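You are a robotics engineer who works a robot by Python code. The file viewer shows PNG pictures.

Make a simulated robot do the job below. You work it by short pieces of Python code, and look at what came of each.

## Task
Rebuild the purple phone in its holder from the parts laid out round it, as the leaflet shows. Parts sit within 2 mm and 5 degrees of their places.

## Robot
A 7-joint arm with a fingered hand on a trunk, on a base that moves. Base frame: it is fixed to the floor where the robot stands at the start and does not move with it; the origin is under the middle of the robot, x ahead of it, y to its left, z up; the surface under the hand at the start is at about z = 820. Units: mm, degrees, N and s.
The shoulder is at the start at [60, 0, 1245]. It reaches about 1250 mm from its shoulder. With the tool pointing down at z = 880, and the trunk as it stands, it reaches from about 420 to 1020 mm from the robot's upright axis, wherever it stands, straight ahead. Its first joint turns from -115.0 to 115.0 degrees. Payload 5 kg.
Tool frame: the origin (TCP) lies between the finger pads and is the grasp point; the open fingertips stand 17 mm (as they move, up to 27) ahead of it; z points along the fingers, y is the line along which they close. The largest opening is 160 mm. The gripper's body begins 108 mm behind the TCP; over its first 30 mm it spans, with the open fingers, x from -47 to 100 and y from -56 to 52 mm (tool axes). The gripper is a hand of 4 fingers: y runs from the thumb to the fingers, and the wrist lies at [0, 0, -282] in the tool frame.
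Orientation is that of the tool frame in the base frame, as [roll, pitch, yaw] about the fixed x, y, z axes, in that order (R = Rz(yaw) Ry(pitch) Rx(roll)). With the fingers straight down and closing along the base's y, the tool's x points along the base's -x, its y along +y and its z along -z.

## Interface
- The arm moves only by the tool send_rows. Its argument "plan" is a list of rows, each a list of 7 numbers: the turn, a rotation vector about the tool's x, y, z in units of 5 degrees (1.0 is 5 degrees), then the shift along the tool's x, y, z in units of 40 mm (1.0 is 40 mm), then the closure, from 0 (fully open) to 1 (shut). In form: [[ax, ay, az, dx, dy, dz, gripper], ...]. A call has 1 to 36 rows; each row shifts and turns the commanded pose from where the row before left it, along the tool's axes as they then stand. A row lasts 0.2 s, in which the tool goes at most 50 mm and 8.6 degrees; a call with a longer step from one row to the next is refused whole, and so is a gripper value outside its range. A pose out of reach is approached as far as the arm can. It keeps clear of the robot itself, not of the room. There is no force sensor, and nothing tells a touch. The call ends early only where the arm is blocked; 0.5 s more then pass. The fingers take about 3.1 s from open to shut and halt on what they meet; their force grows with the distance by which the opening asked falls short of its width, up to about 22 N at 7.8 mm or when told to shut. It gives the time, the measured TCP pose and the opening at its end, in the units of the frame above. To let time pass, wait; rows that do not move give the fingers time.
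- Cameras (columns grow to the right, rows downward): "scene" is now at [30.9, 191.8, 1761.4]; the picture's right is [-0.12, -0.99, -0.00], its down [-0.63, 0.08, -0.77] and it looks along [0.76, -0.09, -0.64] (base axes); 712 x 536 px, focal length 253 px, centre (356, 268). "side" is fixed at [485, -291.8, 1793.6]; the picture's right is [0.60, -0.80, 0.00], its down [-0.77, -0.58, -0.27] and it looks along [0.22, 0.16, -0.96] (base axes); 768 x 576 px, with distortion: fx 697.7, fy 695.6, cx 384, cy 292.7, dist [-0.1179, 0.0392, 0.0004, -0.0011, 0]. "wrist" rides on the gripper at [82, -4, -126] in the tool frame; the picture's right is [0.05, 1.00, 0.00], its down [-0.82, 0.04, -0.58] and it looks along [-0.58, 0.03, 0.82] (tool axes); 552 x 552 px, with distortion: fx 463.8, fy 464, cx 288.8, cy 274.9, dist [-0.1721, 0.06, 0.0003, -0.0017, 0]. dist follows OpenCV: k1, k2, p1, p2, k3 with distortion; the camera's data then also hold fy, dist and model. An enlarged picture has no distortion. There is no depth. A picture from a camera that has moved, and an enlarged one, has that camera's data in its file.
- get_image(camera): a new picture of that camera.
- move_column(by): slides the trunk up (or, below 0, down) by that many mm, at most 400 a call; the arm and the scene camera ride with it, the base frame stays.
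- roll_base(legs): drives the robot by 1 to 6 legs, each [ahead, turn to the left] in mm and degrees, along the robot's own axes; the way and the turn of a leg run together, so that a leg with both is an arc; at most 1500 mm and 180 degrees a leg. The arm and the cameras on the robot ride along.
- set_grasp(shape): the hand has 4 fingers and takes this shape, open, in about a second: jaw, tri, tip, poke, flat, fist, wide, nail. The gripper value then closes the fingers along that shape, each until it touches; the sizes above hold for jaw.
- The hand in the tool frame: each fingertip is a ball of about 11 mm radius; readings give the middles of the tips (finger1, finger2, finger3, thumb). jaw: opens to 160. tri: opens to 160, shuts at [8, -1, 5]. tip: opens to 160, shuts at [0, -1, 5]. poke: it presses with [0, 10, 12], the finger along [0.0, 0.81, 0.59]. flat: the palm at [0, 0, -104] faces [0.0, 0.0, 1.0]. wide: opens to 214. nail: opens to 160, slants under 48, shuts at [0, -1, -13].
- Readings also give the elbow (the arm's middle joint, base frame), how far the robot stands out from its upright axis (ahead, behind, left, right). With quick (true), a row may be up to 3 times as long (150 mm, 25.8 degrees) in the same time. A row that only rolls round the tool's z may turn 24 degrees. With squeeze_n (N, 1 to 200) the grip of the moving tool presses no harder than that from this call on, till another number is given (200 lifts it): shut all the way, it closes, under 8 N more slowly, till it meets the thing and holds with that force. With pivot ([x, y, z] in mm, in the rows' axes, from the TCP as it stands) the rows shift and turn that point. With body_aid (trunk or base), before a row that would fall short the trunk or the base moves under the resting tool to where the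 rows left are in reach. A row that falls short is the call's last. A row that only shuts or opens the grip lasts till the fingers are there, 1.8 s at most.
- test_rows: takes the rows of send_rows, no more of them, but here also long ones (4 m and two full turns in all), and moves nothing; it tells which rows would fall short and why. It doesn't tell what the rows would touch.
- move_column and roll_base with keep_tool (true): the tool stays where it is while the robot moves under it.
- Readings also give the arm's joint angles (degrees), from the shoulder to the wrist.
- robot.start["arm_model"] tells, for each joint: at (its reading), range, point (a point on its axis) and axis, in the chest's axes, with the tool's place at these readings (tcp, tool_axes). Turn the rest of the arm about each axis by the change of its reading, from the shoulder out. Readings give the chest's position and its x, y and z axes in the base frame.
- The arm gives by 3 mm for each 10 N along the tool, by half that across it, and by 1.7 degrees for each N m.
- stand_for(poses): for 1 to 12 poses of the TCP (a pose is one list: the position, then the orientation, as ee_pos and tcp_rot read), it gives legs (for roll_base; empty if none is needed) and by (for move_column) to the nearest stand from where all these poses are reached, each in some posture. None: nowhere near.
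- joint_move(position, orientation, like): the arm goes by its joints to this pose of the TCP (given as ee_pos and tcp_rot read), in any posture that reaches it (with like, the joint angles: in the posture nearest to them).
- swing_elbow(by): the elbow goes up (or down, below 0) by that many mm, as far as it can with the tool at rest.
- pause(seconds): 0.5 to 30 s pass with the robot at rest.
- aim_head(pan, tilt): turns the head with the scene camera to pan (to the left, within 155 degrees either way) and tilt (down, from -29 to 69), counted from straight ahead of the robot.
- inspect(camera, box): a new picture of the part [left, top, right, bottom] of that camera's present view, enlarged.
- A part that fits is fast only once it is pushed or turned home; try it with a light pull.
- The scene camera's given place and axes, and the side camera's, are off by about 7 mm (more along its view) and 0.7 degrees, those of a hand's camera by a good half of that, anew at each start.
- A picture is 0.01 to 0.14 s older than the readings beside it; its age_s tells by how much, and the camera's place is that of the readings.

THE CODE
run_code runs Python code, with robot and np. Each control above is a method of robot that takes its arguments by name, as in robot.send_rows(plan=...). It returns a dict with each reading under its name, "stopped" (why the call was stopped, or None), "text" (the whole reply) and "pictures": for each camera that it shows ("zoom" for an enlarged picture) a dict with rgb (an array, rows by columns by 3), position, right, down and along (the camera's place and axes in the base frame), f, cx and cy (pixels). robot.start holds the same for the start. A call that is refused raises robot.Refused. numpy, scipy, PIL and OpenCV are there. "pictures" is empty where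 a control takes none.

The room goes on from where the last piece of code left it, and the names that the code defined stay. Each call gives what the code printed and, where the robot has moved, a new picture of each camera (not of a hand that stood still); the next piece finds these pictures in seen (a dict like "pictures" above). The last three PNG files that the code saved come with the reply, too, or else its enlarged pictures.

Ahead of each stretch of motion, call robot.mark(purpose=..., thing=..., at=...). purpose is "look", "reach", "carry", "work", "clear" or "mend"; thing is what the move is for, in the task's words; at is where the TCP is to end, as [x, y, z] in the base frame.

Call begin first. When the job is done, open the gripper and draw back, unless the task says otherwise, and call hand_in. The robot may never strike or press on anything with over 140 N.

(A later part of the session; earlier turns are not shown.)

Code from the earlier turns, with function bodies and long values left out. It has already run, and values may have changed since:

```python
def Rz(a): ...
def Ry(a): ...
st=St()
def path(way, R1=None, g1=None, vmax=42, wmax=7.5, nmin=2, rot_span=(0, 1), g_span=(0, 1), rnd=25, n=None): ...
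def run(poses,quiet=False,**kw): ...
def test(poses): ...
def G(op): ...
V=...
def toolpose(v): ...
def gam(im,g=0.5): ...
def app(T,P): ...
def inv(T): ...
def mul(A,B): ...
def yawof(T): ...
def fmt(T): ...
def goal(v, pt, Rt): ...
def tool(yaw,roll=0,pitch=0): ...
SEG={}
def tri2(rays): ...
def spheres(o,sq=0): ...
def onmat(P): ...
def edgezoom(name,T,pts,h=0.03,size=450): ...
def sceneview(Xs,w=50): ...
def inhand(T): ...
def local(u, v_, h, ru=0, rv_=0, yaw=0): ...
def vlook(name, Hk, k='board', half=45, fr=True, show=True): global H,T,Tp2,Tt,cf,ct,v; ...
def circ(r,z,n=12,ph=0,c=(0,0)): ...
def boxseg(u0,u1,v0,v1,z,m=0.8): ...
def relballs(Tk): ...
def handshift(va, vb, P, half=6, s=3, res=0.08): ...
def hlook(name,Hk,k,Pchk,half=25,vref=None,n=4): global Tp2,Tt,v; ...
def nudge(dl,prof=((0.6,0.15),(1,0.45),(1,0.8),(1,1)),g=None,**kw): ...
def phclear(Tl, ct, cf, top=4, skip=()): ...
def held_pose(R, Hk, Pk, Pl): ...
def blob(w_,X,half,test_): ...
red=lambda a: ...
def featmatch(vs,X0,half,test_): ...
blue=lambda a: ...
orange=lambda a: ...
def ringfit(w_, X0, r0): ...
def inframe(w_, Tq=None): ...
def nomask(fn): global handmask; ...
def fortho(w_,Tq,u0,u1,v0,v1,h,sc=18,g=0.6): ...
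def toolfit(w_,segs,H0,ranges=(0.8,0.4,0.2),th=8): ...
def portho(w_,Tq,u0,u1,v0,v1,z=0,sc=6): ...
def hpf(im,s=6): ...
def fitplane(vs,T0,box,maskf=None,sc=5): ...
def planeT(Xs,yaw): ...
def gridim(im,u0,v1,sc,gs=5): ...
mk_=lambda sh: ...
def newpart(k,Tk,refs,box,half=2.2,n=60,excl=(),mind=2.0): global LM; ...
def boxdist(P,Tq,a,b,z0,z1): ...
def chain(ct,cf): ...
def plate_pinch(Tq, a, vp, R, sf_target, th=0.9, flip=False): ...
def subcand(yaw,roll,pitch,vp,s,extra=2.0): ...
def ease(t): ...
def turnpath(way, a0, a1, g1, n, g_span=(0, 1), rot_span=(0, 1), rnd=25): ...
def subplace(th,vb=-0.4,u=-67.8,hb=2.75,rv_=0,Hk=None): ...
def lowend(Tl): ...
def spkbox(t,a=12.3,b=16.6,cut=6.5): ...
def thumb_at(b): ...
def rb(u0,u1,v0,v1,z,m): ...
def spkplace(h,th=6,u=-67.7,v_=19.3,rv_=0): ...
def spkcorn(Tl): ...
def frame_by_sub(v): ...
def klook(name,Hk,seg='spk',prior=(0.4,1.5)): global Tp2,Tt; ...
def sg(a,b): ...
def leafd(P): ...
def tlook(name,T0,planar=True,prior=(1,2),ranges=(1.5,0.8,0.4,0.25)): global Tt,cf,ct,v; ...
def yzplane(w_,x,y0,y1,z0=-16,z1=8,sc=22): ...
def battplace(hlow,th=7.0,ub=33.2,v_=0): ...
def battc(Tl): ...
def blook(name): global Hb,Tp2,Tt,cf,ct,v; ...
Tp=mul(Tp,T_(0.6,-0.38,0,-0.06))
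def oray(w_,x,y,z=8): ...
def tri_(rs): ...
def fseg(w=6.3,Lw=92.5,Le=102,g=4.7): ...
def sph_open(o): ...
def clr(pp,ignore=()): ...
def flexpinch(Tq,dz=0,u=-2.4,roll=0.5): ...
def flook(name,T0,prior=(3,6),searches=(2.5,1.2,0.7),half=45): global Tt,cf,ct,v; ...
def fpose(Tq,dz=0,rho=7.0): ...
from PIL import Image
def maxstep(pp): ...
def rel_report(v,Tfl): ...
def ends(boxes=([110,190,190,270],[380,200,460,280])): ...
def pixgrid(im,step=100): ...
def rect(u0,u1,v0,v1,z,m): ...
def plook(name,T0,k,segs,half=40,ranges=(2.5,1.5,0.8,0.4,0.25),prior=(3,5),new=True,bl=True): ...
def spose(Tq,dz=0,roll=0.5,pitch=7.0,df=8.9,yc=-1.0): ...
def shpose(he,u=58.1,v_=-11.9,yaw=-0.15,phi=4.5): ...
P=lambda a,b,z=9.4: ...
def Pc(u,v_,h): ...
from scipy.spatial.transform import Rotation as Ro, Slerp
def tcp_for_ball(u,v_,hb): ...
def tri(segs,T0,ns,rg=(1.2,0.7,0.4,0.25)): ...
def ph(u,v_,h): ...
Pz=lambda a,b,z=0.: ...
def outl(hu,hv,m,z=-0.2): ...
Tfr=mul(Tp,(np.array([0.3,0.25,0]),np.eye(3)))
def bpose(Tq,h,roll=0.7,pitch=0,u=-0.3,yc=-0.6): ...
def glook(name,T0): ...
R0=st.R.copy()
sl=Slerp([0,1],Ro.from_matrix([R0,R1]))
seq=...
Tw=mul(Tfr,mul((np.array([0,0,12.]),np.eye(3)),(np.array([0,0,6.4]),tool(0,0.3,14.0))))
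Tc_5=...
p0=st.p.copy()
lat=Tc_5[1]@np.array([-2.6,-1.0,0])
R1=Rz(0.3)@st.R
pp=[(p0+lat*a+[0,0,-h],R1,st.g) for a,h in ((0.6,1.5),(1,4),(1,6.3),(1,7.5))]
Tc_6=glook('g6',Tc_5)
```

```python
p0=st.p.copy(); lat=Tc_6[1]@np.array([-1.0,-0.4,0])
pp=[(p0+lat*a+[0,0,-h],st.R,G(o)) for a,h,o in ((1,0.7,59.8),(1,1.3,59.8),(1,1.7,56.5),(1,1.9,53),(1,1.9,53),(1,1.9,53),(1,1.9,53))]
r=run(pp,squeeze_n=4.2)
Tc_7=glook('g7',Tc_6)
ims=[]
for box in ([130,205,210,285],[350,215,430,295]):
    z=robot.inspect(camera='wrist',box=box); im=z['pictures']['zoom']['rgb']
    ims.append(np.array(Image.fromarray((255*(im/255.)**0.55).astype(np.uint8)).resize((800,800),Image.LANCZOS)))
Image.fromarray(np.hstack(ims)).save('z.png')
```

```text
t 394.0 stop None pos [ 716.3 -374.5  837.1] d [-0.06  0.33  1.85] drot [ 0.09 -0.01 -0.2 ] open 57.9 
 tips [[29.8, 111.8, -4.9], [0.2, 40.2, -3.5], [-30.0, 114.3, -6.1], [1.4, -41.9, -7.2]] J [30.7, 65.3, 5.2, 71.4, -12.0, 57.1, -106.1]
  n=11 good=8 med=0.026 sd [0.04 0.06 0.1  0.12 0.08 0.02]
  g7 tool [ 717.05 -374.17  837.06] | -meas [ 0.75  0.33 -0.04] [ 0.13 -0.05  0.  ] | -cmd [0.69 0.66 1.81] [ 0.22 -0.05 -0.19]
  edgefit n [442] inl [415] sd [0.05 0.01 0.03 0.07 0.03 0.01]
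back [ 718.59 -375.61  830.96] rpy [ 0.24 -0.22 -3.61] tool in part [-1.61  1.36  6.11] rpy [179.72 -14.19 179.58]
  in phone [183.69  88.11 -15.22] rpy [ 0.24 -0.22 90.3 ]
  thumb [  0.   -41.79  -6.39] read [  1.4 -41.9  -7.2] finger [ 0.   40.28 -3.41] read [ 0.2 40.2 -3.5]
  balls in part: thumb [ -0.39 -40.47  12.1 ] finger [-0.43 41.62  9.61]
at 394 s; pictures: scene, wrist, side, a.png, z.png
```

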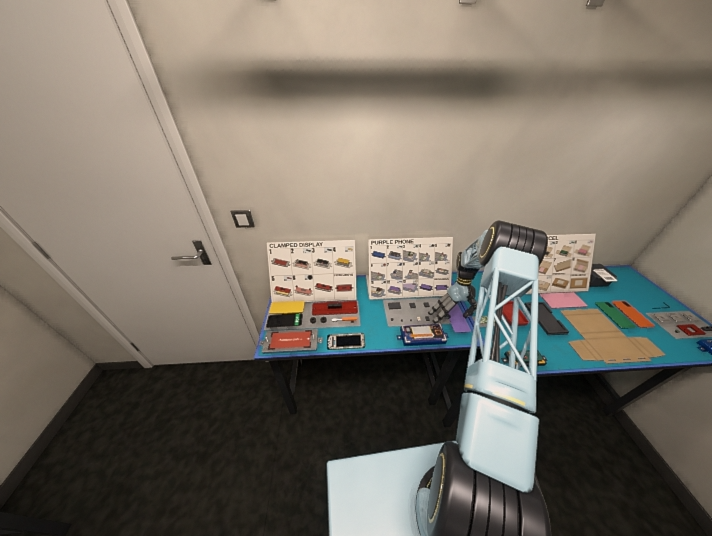

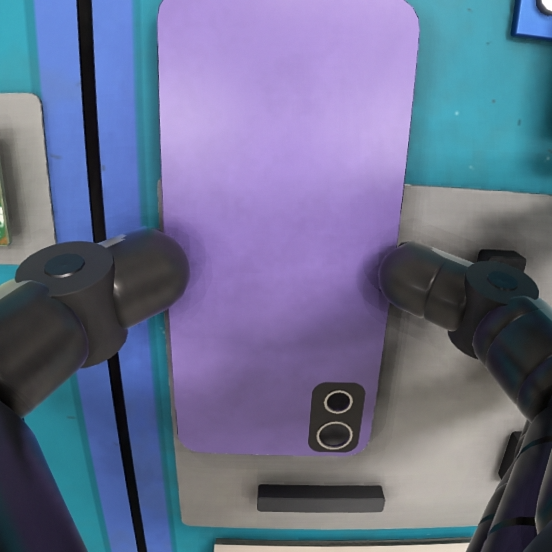

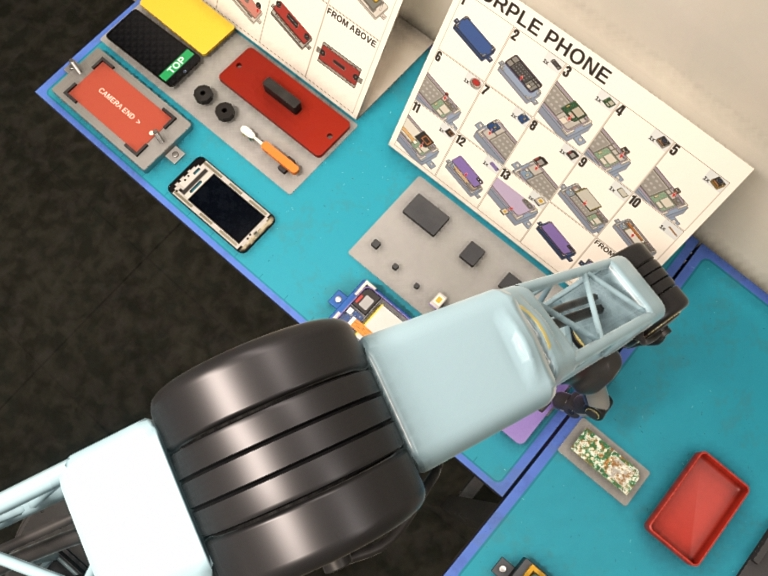

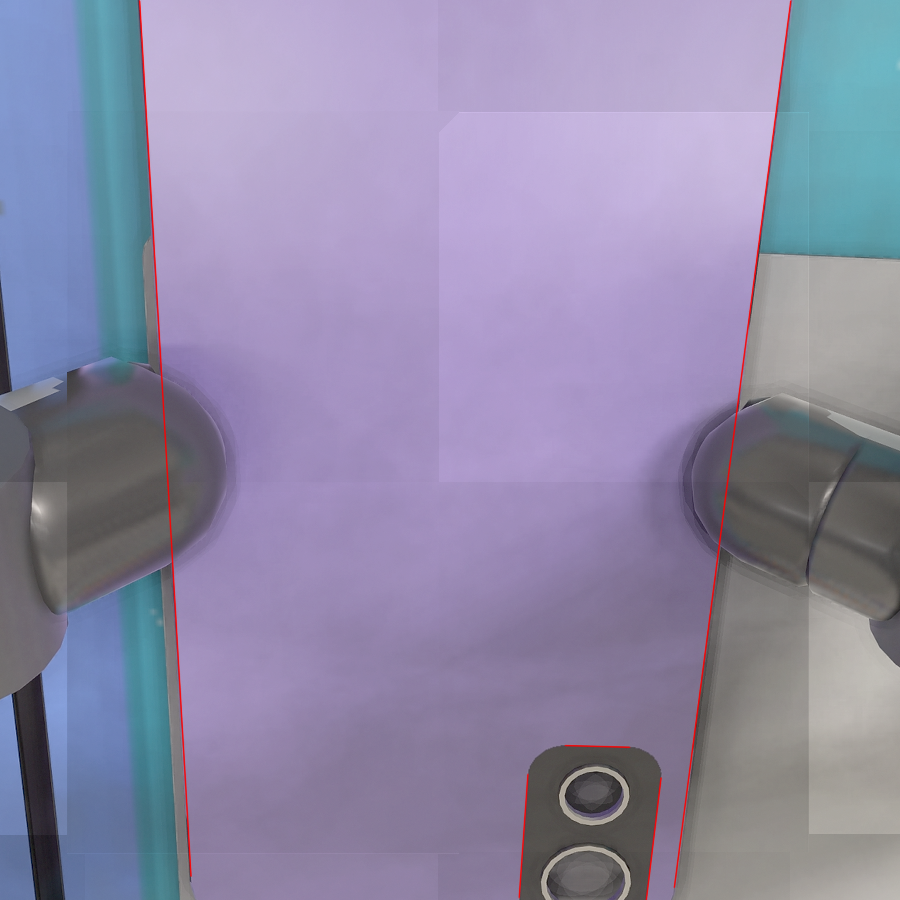

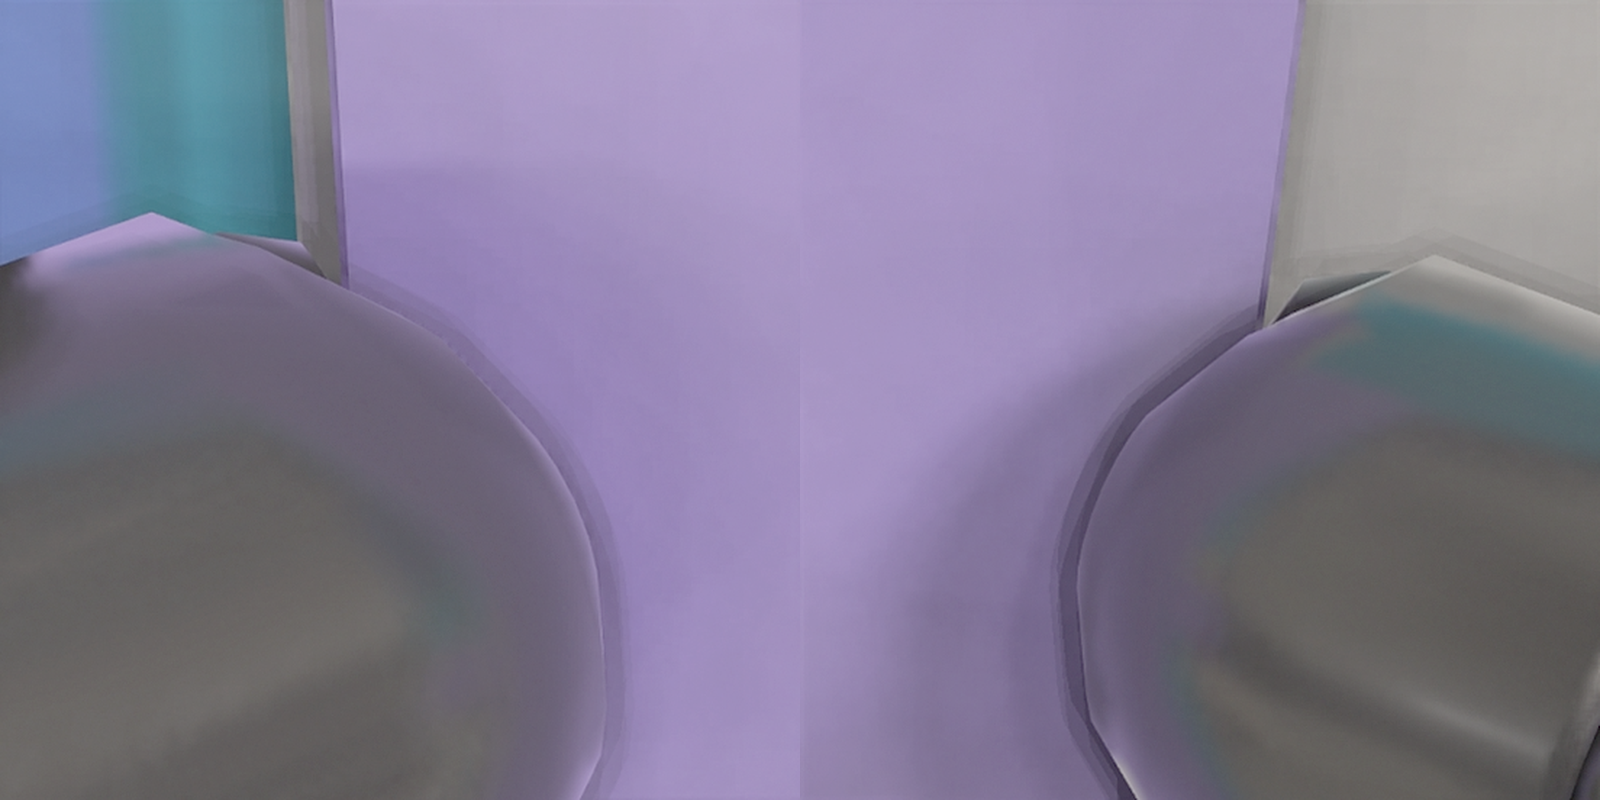

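```python
import cv2
Kw=np.array([[463.8,0,288.8],[0,464,274.9],[0,0,1]]); Dw=np.array([-0.1721,0.06,0.0003,-0.0017,0])
v=V['g7']; Tt=toolpose(v); Ct=app(inv(Tt),v.C); print(Ct.round(2)); Rc_=Tt[1].T@v.R; print(Rc_.round(3))
if abs(Rc_[1,0])<0.9: Rc_=Tt[1].T@v.R.T; print('T',Rc_.round(3))
def pix2tool(px,x):
    q=cv2.undistortPoints(np.array([[px]],float),Kw,Dw)[0,0]; d=Rc_@np.array([q[0],q[1],1]); return Ct+d*(x-Ct[0])/d[0]
data={'h4':((85,260),(474,283),(-30.74,-13.68),(26.89,-11.21)),'g6':((65,260),(504,281),(-42.19,-4.99),(41.2,-2.41)),'g7':((64,264),(503,281),(-41.79,-6.39),(40.28,-3.41)),'g3':((68,262),(497,281),(-40.54,-6.11),(37.95,-4.13)),'g4':((63,260),(494,283),(-38.83,-9.86),(36.78,-7.18)),'f18':((74,254),(512,273),(-52.3,4.0),(50.4,6.5))}
for xt,xf in ((13.5,12.0),):
  for k,(pt,pf,bt,bf) in data.items():
    a=pix2tool(pt,xt)[1:]-bt; b=pix2tool(pf,xf)[1:]-bf
    print(k,'thumb',a.round(1),np.linalg.norm(a).round(1),np.degrees(np.arctan2(-a[1],-a[0])).round(1),' finger',b.round(1),np.linalg.norm(b).round(1),np.degrees(np.arctan2(-b[1],b[0])).round(1))
```

```text
[  81.29   -2.51 -120.46]
[[ 0.05  -0.815 -0.577]
 [ 0.999  0.043  0.027]
 [ 0.003 -0.577  0.816]]
h4 thumb [-22.4  -8. ] 23.8 19.7  finger [ 23.8 -11.2] 26.3 25.3
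g6 thumb [-16.4 -17.1] 23.7 46.2  finger [ 18.9 -18.5] 26.5 44.3
g7 thumb [-16.3 -17.5] 23.9 47.1  finger [ 19.6 -17.5] 26.2 41.8
g3 thumb [-16.8 -16.8] 23.8 45.0  finger [ 20.  -16.9] 26.2 40.2
g4 thumb [-20.3 -12.2] 23.7 31.1  finger [ 19.9 -14.9] 24.9 36.7
f18 thumb [ -4.9 -23.1] 23.6 77.9  finger [ 13.9 -23.2] 27.1 59.1
at 394 s; pictures: none, as the robot has not moved
```

```python
Hc=mul(inv(toolpose(V['g7'])),Tc_7)
robot.mark(purpose='carry',thing='back cover',at=[float(x) for x in app(Tfr,np.array([0,0,17.5]))])
p0=st.p.copy()
pp=[(p0+[0,0,h],st.R,st.g) for h in (0.8,2.0,3.5,5)]
r=run(pp)
Tc_8=glook('g8',lambda Tt:mul(Tt,Hc))
```

```text
t 395.2 stop None pos [ 717.2 -375.5  842.2] d [ 0.84 -0.67  1.95] drot [ 0.09 -0.01 -0.2 ] open 57.9 
 tips [[30.9, 114.9, -4.7], [0.2, 40.2, -3.5], [-30.0, 113.1, -5.2], [1.4, -41.9, -7.2]] J [30.7, 65.0, 5.2, 71.5, -12.0, 57.4, -106.2]
  n=10 good=9 med=0.031 sd [0.05 0.05 0.11 0.09 0.08 0.02]
  g8 tool [ 717.08 -374.38  841.3 ] | -meas [-0.12  1.12 -0.9 ] [-0.11  0.12  0.02] | -cmd [0.72 0.45 1.05] [-0.02  0.12 -0.18]
  edgefit n [441] inl [414] sd [0.05 0.01 0.03 0.08 0.03 0.01]
back [ 718.57 -375.87  834.81] rpy [-0.23  0.96 -3.56] tool in part [-1.69  1.36  6.47] rpy [179.48 -13.15 179.6 ]
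  in phone [183.95  88.11 -11.37] rpy [-0.23  0.96 90.35]
  thumb [  0.   -41.73  -6.56] read [  1.4 -41.9  -7.2] finger [ 0.   40.17 -3.1 ] read [ 0.2 40.2 -3.5]
  balls in part: thumb [ -0.57 -40.44  12.49] finger [-0.62 41.49  9.84]
at 395 s; pictures: scene, wrist, side, a.png
```

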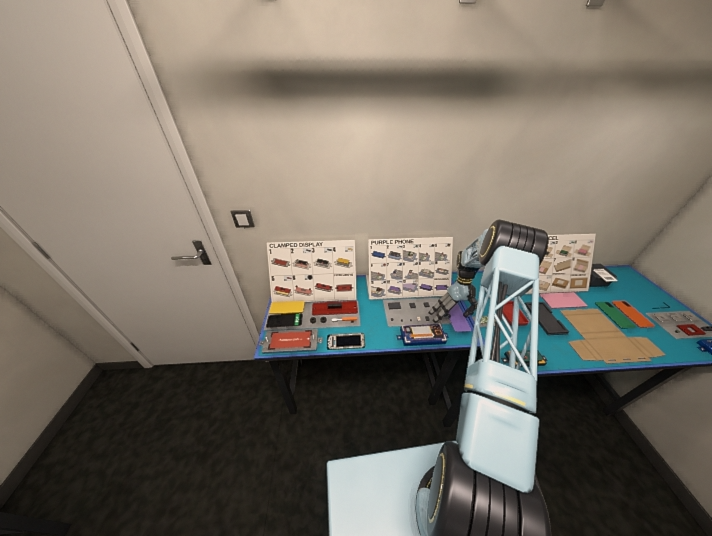

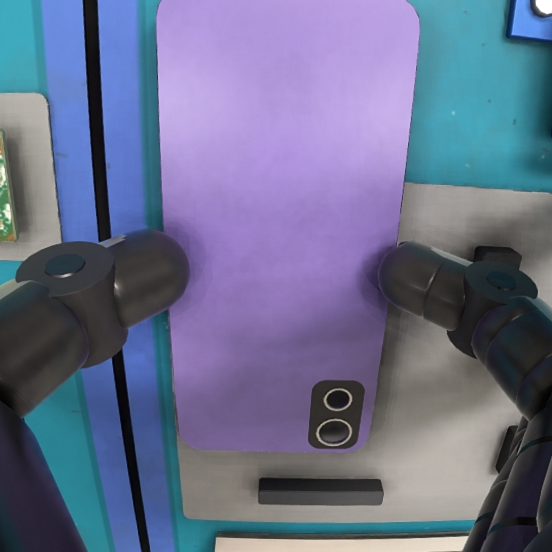

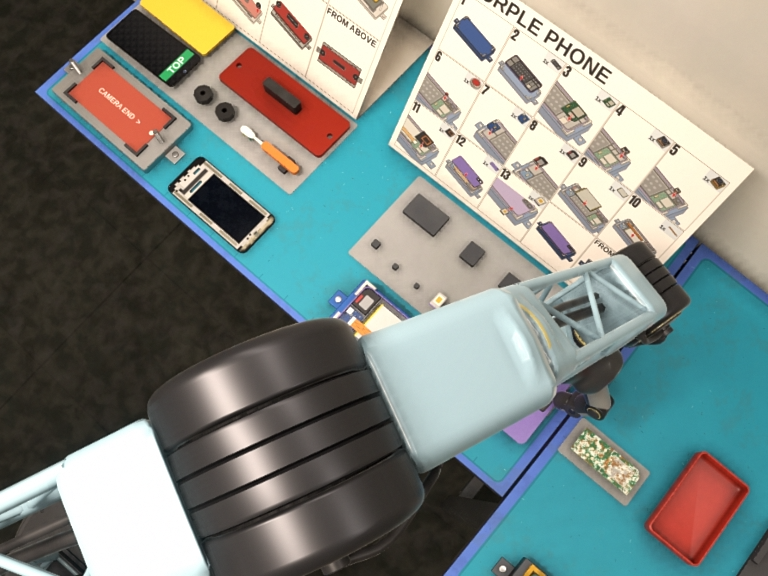

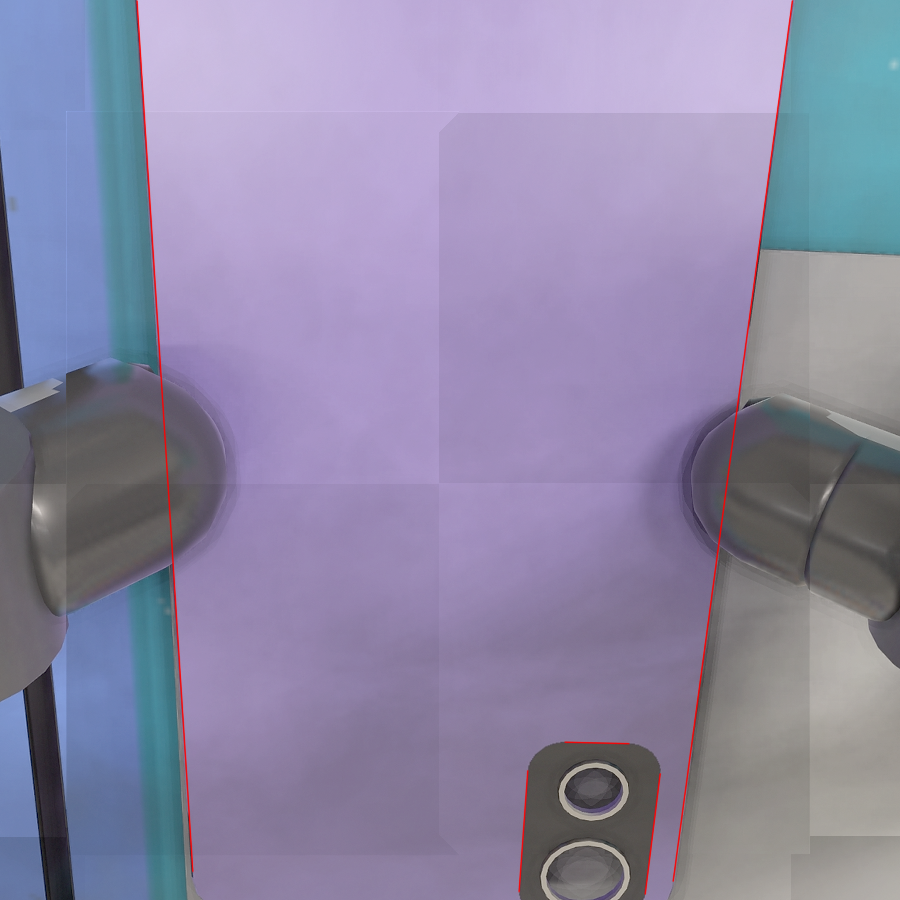

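```python
Hc=mul(inv(toolpose(V['g8'])),Tc_8)
p0=st.p.copy()
pp=[(p0+[0,0,h],st.R,st.g) for h in (2,6,11,15,17)]
r=run(pp)
Tc_9=glook('g9',lambda Tt:mul(Tt,Hc))
```

```text
t 396.3 stop None pos [ 716.9 -374.7  859. ] d [0.54 0.13 1.75] drot [ 0.09 -0.01 -0.2 ] open 57.9 
 tips [[30.9, 114.9, -4.7], [0.2, 40.2, -3.5], [-30.0, 113.1, -5.2], [1.4, -41.9, -7.2]] J [30.8, 63.6, 5.4, 72.0, -12.0, 58.2, -106.2]
  n=11 good=8 med=0.023 sd [0.05 0.06 0.09 0.05 0.05 0.02]
  g9 tool [ 717.46 -374.67  858.25] | -meas [ 0.56  0.03 -0.75] [0.   0.   0.02] | -cmd [1.1  0.16 1.  ] [ 0.09 -0.   -0.18]
  edgefit n [443] inl [409] sd [0.05 0.01 0.03 0.07 0.03 0.01]
back [ 718.92 -376.15  851.77] rpy [-0.06  0.86 -3.55] tool in part [-1.65  1.37  6.47] rpy [179.53 -13.14 179.59]
  in phone [184.21  88.48   5.59] rpy [-0.06  0.86 90.36]
  thumb [  0.   -41.75  -6.42] read [  1.4 -41.9  -7.2] finger [ 0.   40.15 -3.13] read [ 0.2 40.2 -3.5]
  balls in part: thumb [ -0.57 -40.44  12.39] finger [-0.57 41.5   9.84]
at 396 s; pictures: scene, wrist, side, a.png
```

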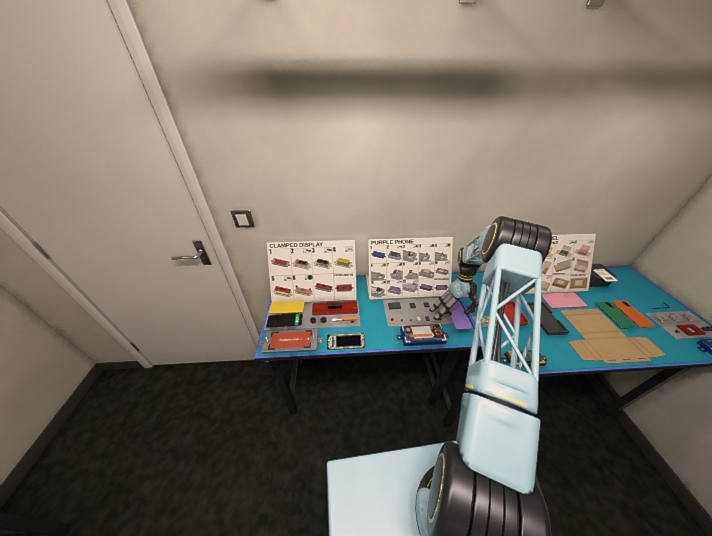

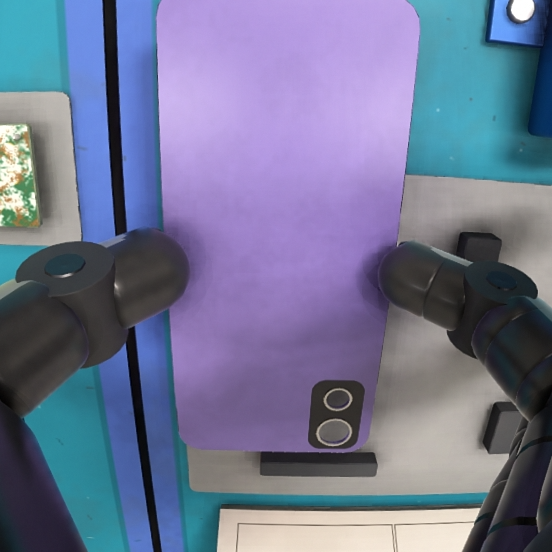

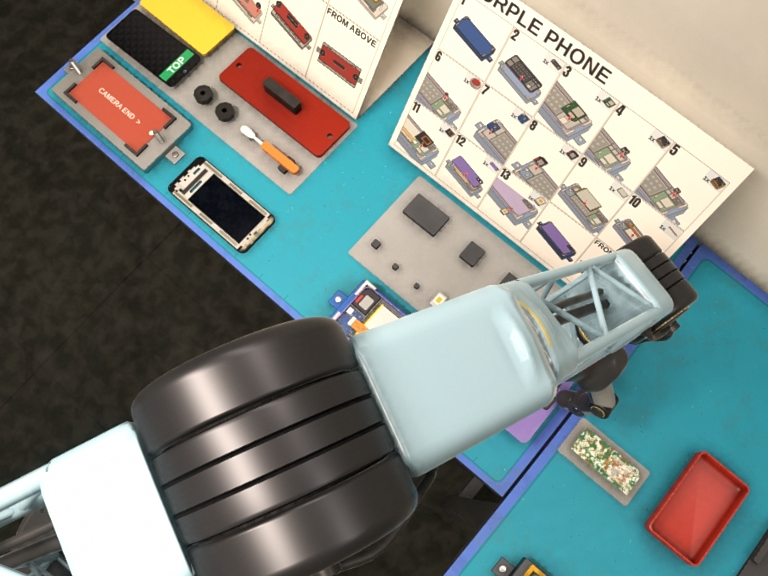

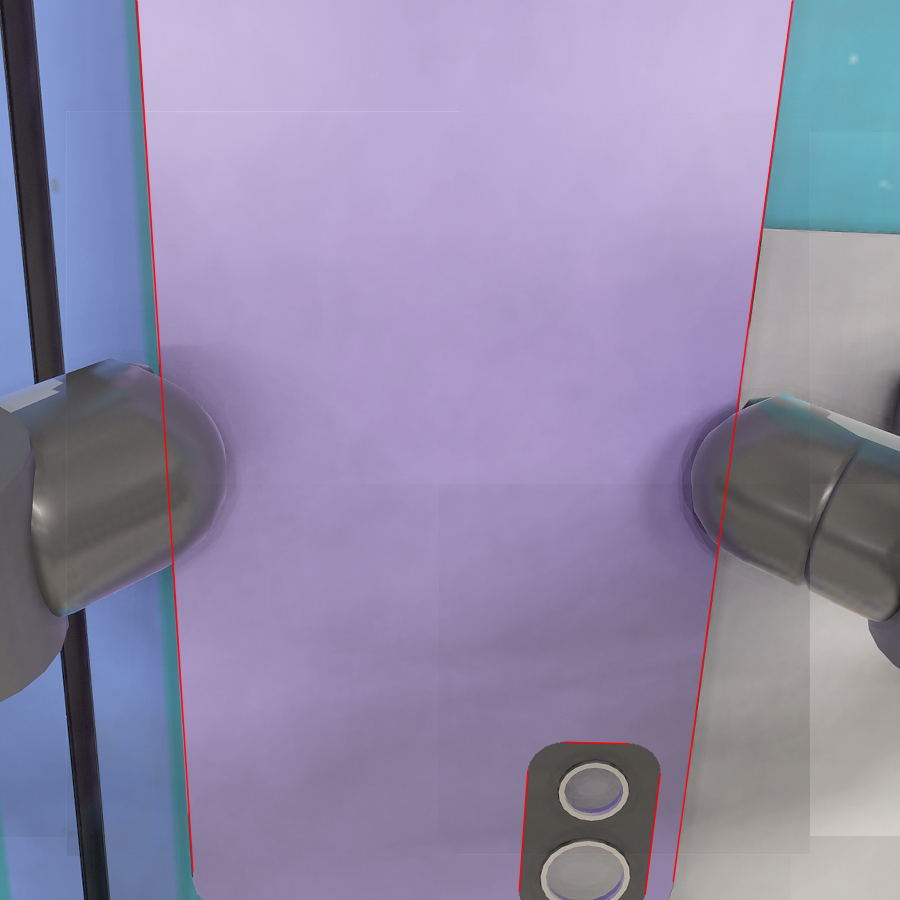

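```python
Hc=mul(inv(toolpose(V['g9'])),Tc_9)
Tw=mul(Tfr,mul((np.array([0,0,17.3]),np.eye(3)),inv(Hc))); print(fmt(Tw))
pc=Tw[0]+np.array([-0.2,-0.2,-1.0]); Rc=Tw[1]
p0=st.p.copy()
way=[p0+[-3,8,17],np.array([682,-282,879.]),pc+[4,-9,10],pc]
pp=path(way,Rc,st.g,n=21,rot_span=(0.05,0.88),rnd=14)
print(maxstep(pp)); t=test(pp)
for q in pp:
    Tq=mul(inv(Tp),mul((q[0],q[1]),Hc)); cs=[app(Tq,np.array([a,b,-1.])) for a in (-82,82) for b in (-38,38)]
    print(Tq[0].round(0),round(yawof(Tq)),round(min(c[2] for c in cs),1),end=' | ')
```

```text
[ 644.92 -185.1   869.95] rpy [179.53 -13.14  85.68]
(np.float64(15.315172872941535), np.float64(7.775967238578991))
every row is in reach
fingertips at the last pose, as now bent (base frame): [[761.0, -166.0, 883.0], [685.0, -189.0, 875.0], [755.0, -224.0, 869.0], [604.0, -184.0, 877.0]]
[184.  87.   6.] 91 3.5 | [182.  86.   9.] 90 7.1 | [180.  85.  15.] 87 12.9 | [174.  82.  20.] 84 18.0 | [165.  78.  22.] 79 20.1 | [154.  73.  23.] 73 20.8 | [142.  67.  24.] 66 21.6 | [129.  61.  24.] 59 22.4 | [116.  55.  25.] 51 23.3 | [102.  49.  26.] 43 24.2 | [88. 42. 26.] 36 24.7 | [74. 35. 26.] 28 24.9 | [61. 29. 26.] 21 25.0 | [48. 23. 26.] 15 25.1 | [36. 17. 26.] 9 25.2 | [25. 12. 26.] 5 25.2 | [16.  8. 26.] 2 25.0 | [ 8.  4. 24.] 0 23.1 | [ 4.  2. 20.] 0 19.2 | [ 1.  1. 17.] 0 16.3 | [ 1.  0. 16.] 0 15.3 |
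at 396 s; pictures: scene, wrist, side
```

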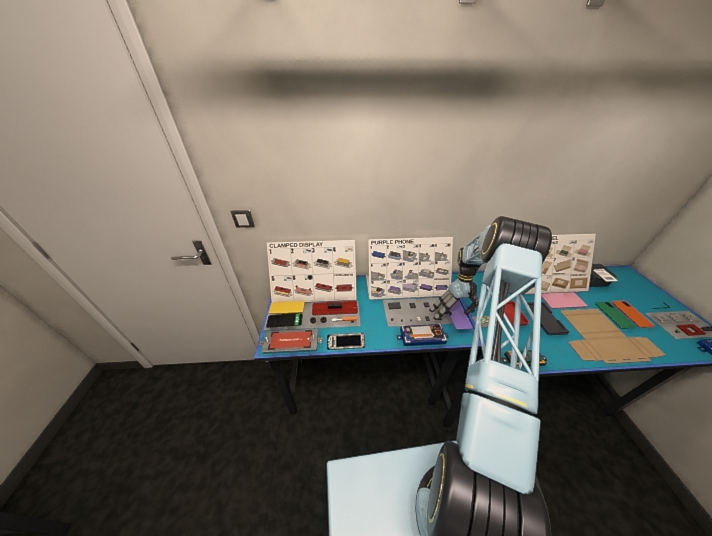

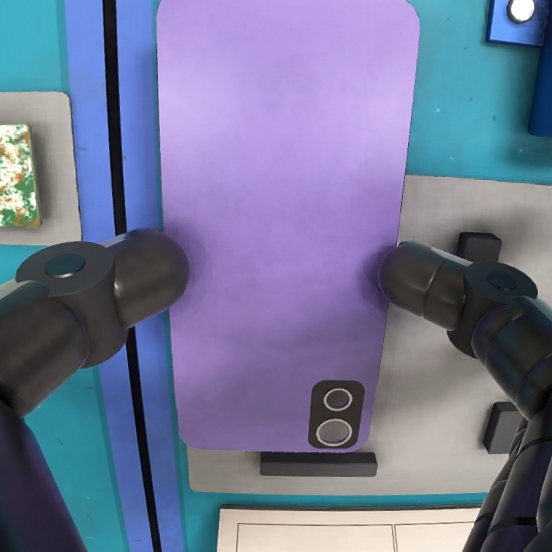

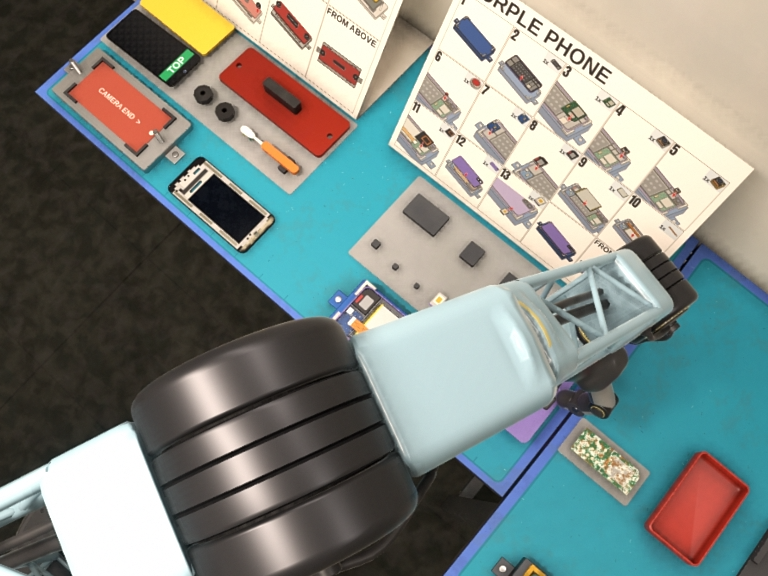

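```python
r=run(pp)
Tc_10=plook('g10',lambda Tt:mul(Tt,Hc),'back',SEG['back'],half=95,ranges=(2.0,1.2,0.6,0.3),prior=(2,2))
print('in frame',fmt(mul(inv(Tfr),Tc_10)))
```

```text
t 401.0 stop None pos [ 645.3 -185.5  871.3] d [ 0.58 -0.2   2.35] drot [0.09 0.35 0.31] open 57.9 
 tips [[30.9, 114.9, -4.7], [0.3, 40.1, -2.7], [-30.0, 113.1, -5.2], [1.4, -41.9, -7.2]] J [22.5, 48.1, -1.0, 107.3, 26.1, 31.5, -42.2]
  n=18 good=12 med=0.055 sd [0.05 0.04 0.08 0.04 0.04 0.01]
  g10 tool [ 645.35 -185.38  870.77] | -meas [ 0.05  0.12 -0.53] [0.03 0.02 0.02] | -cmd [ 0.62 -0.08  1.83] [0.12 0.37 0.33]
  edgefit n [443] inl [406] sd [0.01 0.05 0.03 0.03 0.07 0.01]
back [ 643.85 -186.91  864.17] rpy [ -0.35   0.83 -93.62] tool in part [-1.72  1.36  6.59] rpy [179.55 -12.41 179.61]
  in phone [ 0.53  0.68 17.99] rpy [-0.35  0.83  0.29]
  thumb [  0.   -41.58  -6.68] read [  1.4 -41.9  -7.2] finger [ 0.   40.27 -3.13] read [ 0.3 40.1 -2.7]
  balls in part: thumb [ -0.63 -40.28  12.8 ] finger [-0.7  41.59  9.95]
in frame [ 0.23  0.43 17.99] rpy [-0.35  0.83  0.29]
at 401 s; pictures: scene, wrist, side, a.png
```

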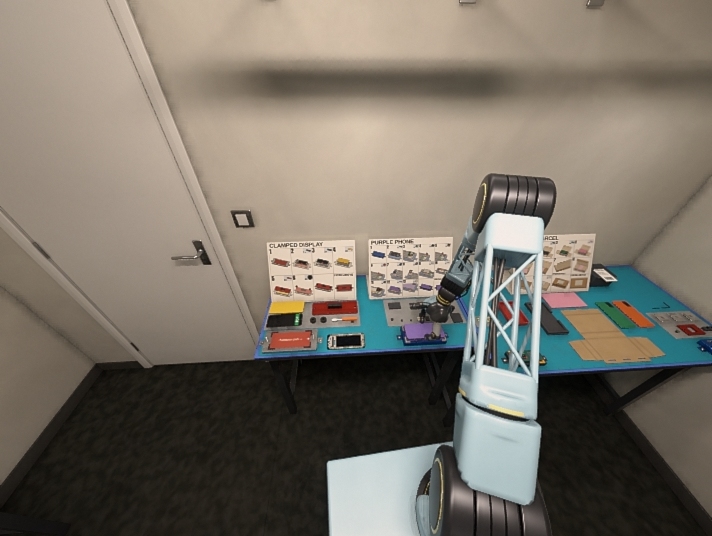

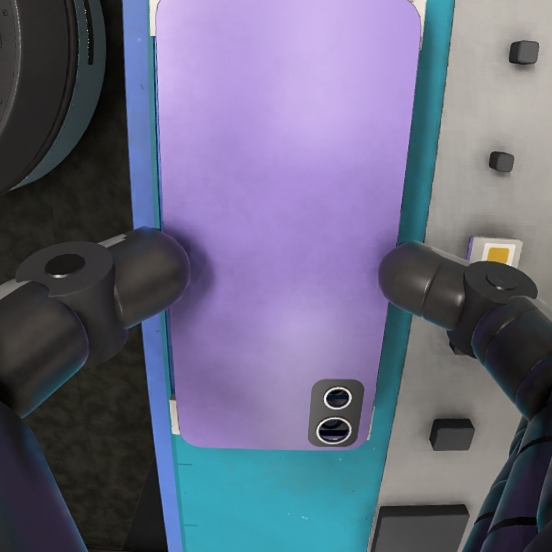

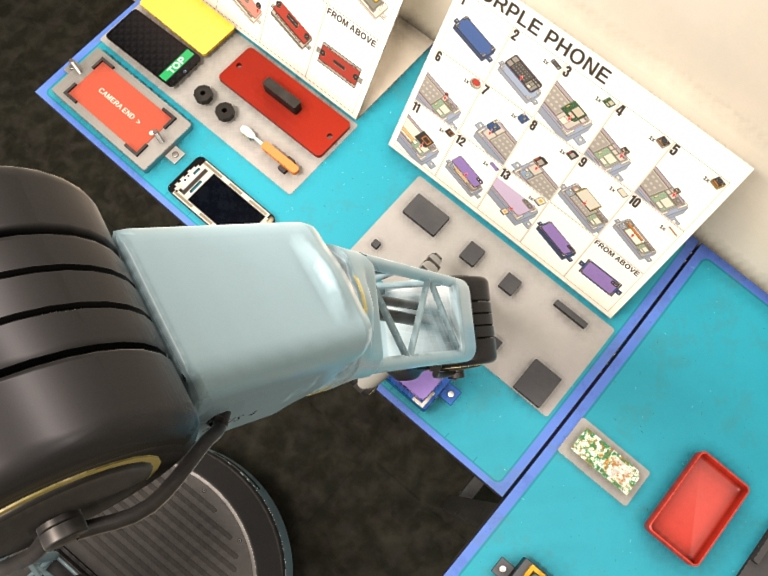

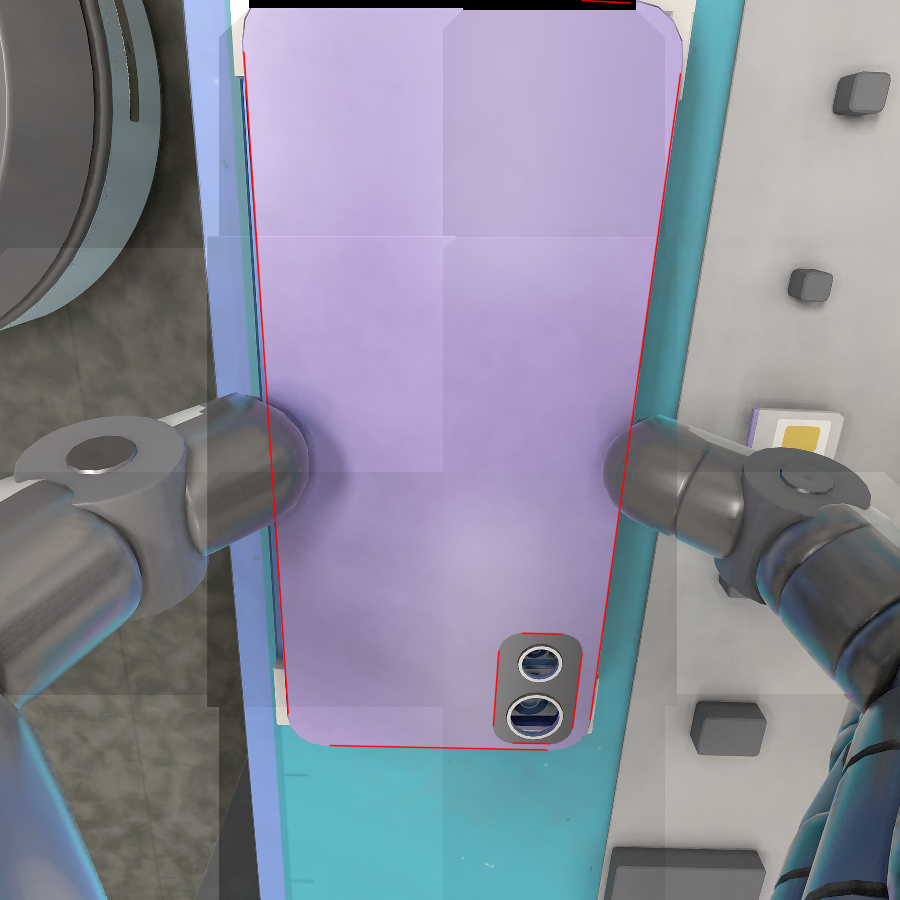

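```python
Hc=mul(inv(toolpose(V['g10'])),Tc_10)
Tcg=lambda h: mul(Tp,(np.array([0.25,0.15,h]),np.eye(3)))
Tw=mul(Tcg(13.4),inv(Hc))
pc,Rc=goal(V['g10'],*Tw); print(pc-st.p)
sl=Slerp([0,1],Ro.from_matrix([st.R,Rc])); p0=st.p.copy(); d=pc-p0
pp=[(p0+d*np.array([a,a,b]),sl(a).as_matrix(),st.g) for a,b in ((0.5,0.15),(1,0.45),(1,0.8),(1,1))]
r=run(pp)
Tc_11=plook('g11',lambda Tt:mul(Tt,Hc),'back',SEG['back'],half=95,ranges=(2.0,1.2,0.6,0.3),prior=(2,2))
ims=[gridim(gam(portho(V[nm],Tp,44,90,10,44,z=11.2,sc=18),0.6),44,44,18,2) for nm in ('g10','g11')]
Image.fromarray(np.hstack(ims)).save('b.png')
```

```text
[-0.53039682  0.40434544 -4.60625347]
t 402.0 stop None pos [ 645.  -184.3  866.8] d [0.81 0.59 2.46] drot [0.4 0.2 0.2] open 57.9 
 tips [[30.9, 114.9, -4.7], [0.3, 40.1, -2.7], [-30.0, 113.1, -5.2], [1.4, -41.9, -7.2]] J [22.4, 48.2, -0.9, 107.9, 26.4, 30.0, -42.1]
  n=19 good=12 med=0.043 sd [0.04 0.03 0.06 0.03 0.04 0.01]
  g11 tool [ 644.67 -184.55  866.41] | -meas [-0.33 -0.25 -0.39] [-0.04  0.06 -0.06] | -cmd [0.47 0.34 2.07] [0.37 0.25 0.13]
  edgefit n [443] inl [399] sd [0.01 0.05 0.03 0.03 0.07 0.01]
back [ 643.2  -186.14  859.8 ] rpy [  0.09   0.29 -94.11] tool in part [-1.73  1.36  6.6 ] rpy [179.54 -12.37 179.62]
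  in phone [-0.19 -0.02 13.62] rpy [ 0.09  0.29 -0.2 ]
  thumb [  0.   -41.58  -6.7 ] read [  1.4 -41.9  -7.2] finger [ 0.   40.27 -3.14] read [ 0.3 40.1 -2.7]
  balls in part: thumb [ -0.64 -40.29  12.82] finger [-0.72 41.6   9.98]
at 402 s; pictures: scene, wrist, side, a.png, b.png
```

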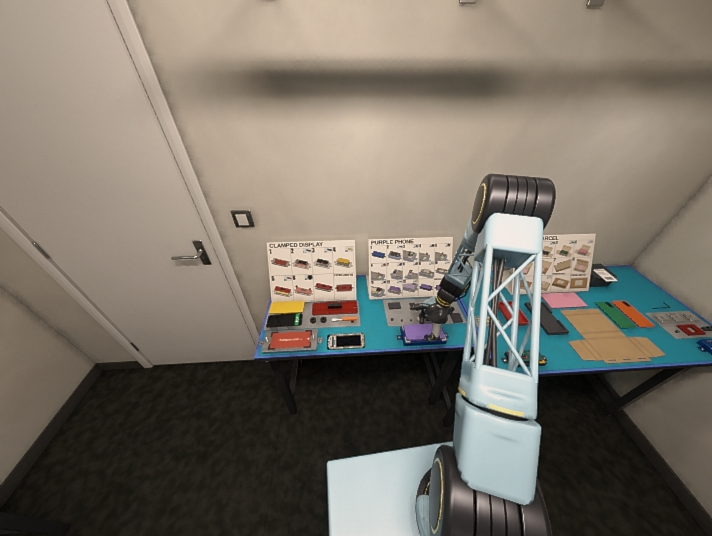

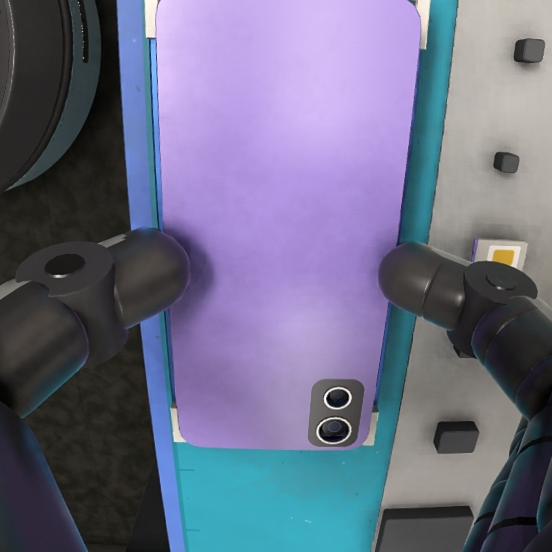

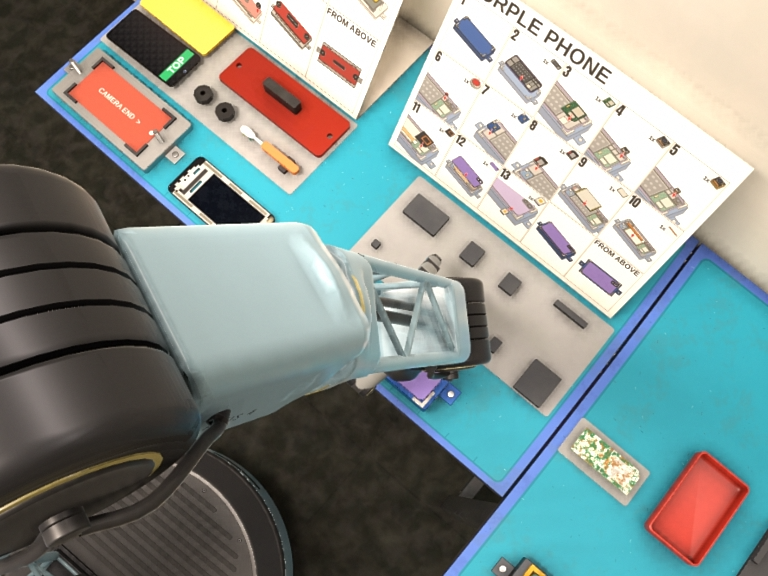

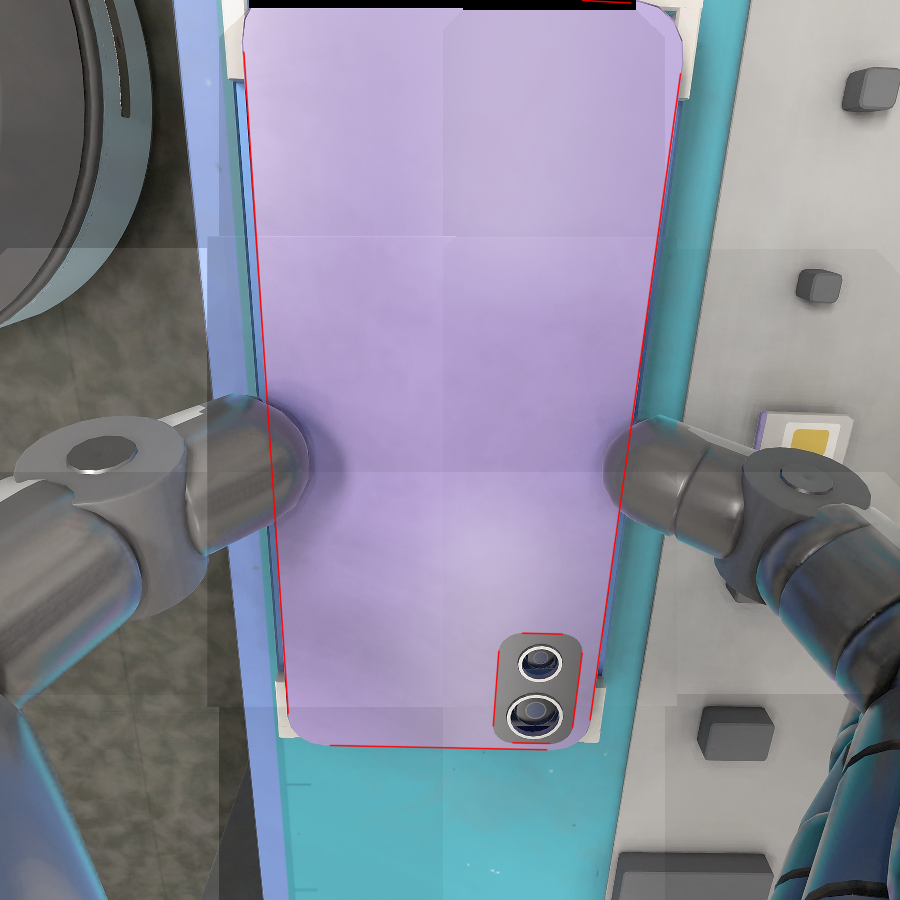

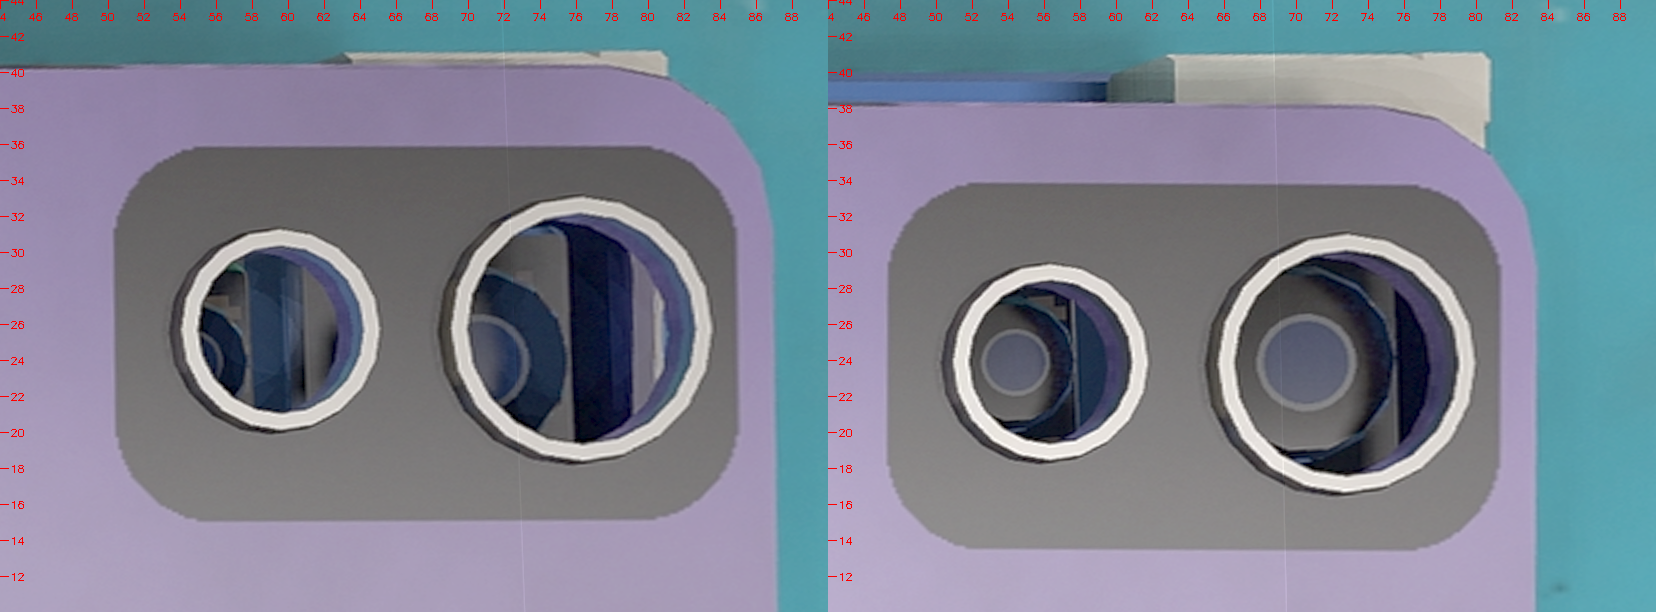

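```python
p0=st.p.copy(); d=Tp[1]@np.array([0.3,0.2,0])+[0,0,-1.9]
R1=Rz(0.25)@(Tp[1]@Ry(-0.25)@Tp[1].T)@st.R
pp=[(p0+d*np.array([a,a,b]),R1,st.g) for a,b in ((1,0.15),(1,0.55),(1,1))]
r=run(pp)
Tc_12=plook('g12',lambda Tt:mul(Tt,Hc),'back',SEG['back'],half=95,ranges=(2.0,1.2,0.6,0.3),prior=(2,2))
ims=[gridim(gam(portho(V[nm],Tp,44,90,10,44,z=11.2,sc=18),0.6),44,44,18,2) for nm in ('g11','g12')]
Image.fromarray(np.hstack(ims)).save('b.png')
```

```text
t 402.8 stop None pos [ 643.3 -185.2  865.2] d [-1.07  0.01  2.76] drot [ 0.24  0.11 -0.18] open 57.9 
 tips [[30.9, 114.9, -4.7], [-0.4, 40.1, -3.6], [-30.0, 113.1, -5.2], [1.4, -41.9, -7.2]] J [22.0, 48.3, -1.2, 108.0, 26.2, 29.6, -41.9]
  n=20 good=13 med=0.054 sd [0.04 0.03 0.06 0.03 0.04 0.01]
  g12 tool [ 644.62 -185.4   865.03] | -meas [ 1.32 -0.2  -0.17] [-0.09  0.16  0.06] | -cmd [ 0.25 -0.19  2.59] [ 0.16  0.28 -0.12]
  edgefit n [443] inl [399] sd [0.01 0.05 0.03 0.03 0.07 0.01]
back [ 643.15 -187.04  858.43] rpy [  0.09  -0.13 -94.11] tool in part [-1.73  1.35  6.6 ] rpy [179.55 -12.33 179.62]
  in phone [ 0.71 -0.01 12.25] rpy [ 0.09 -0.13 -0.2 ]
  thumb [  0.   -41.58  -6.68] read [  1.4 -41.9  -7.2] finger [ 0.   40.28 -3.17] read [-0.4 40.1 -3.6]
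  balls in part: thumb [ -0.65 -40.29  12.8 ] finger [-0.72 41.6  10.  ]
at 403 s; pictures: scene, wrist, side, a.png, b.png
```

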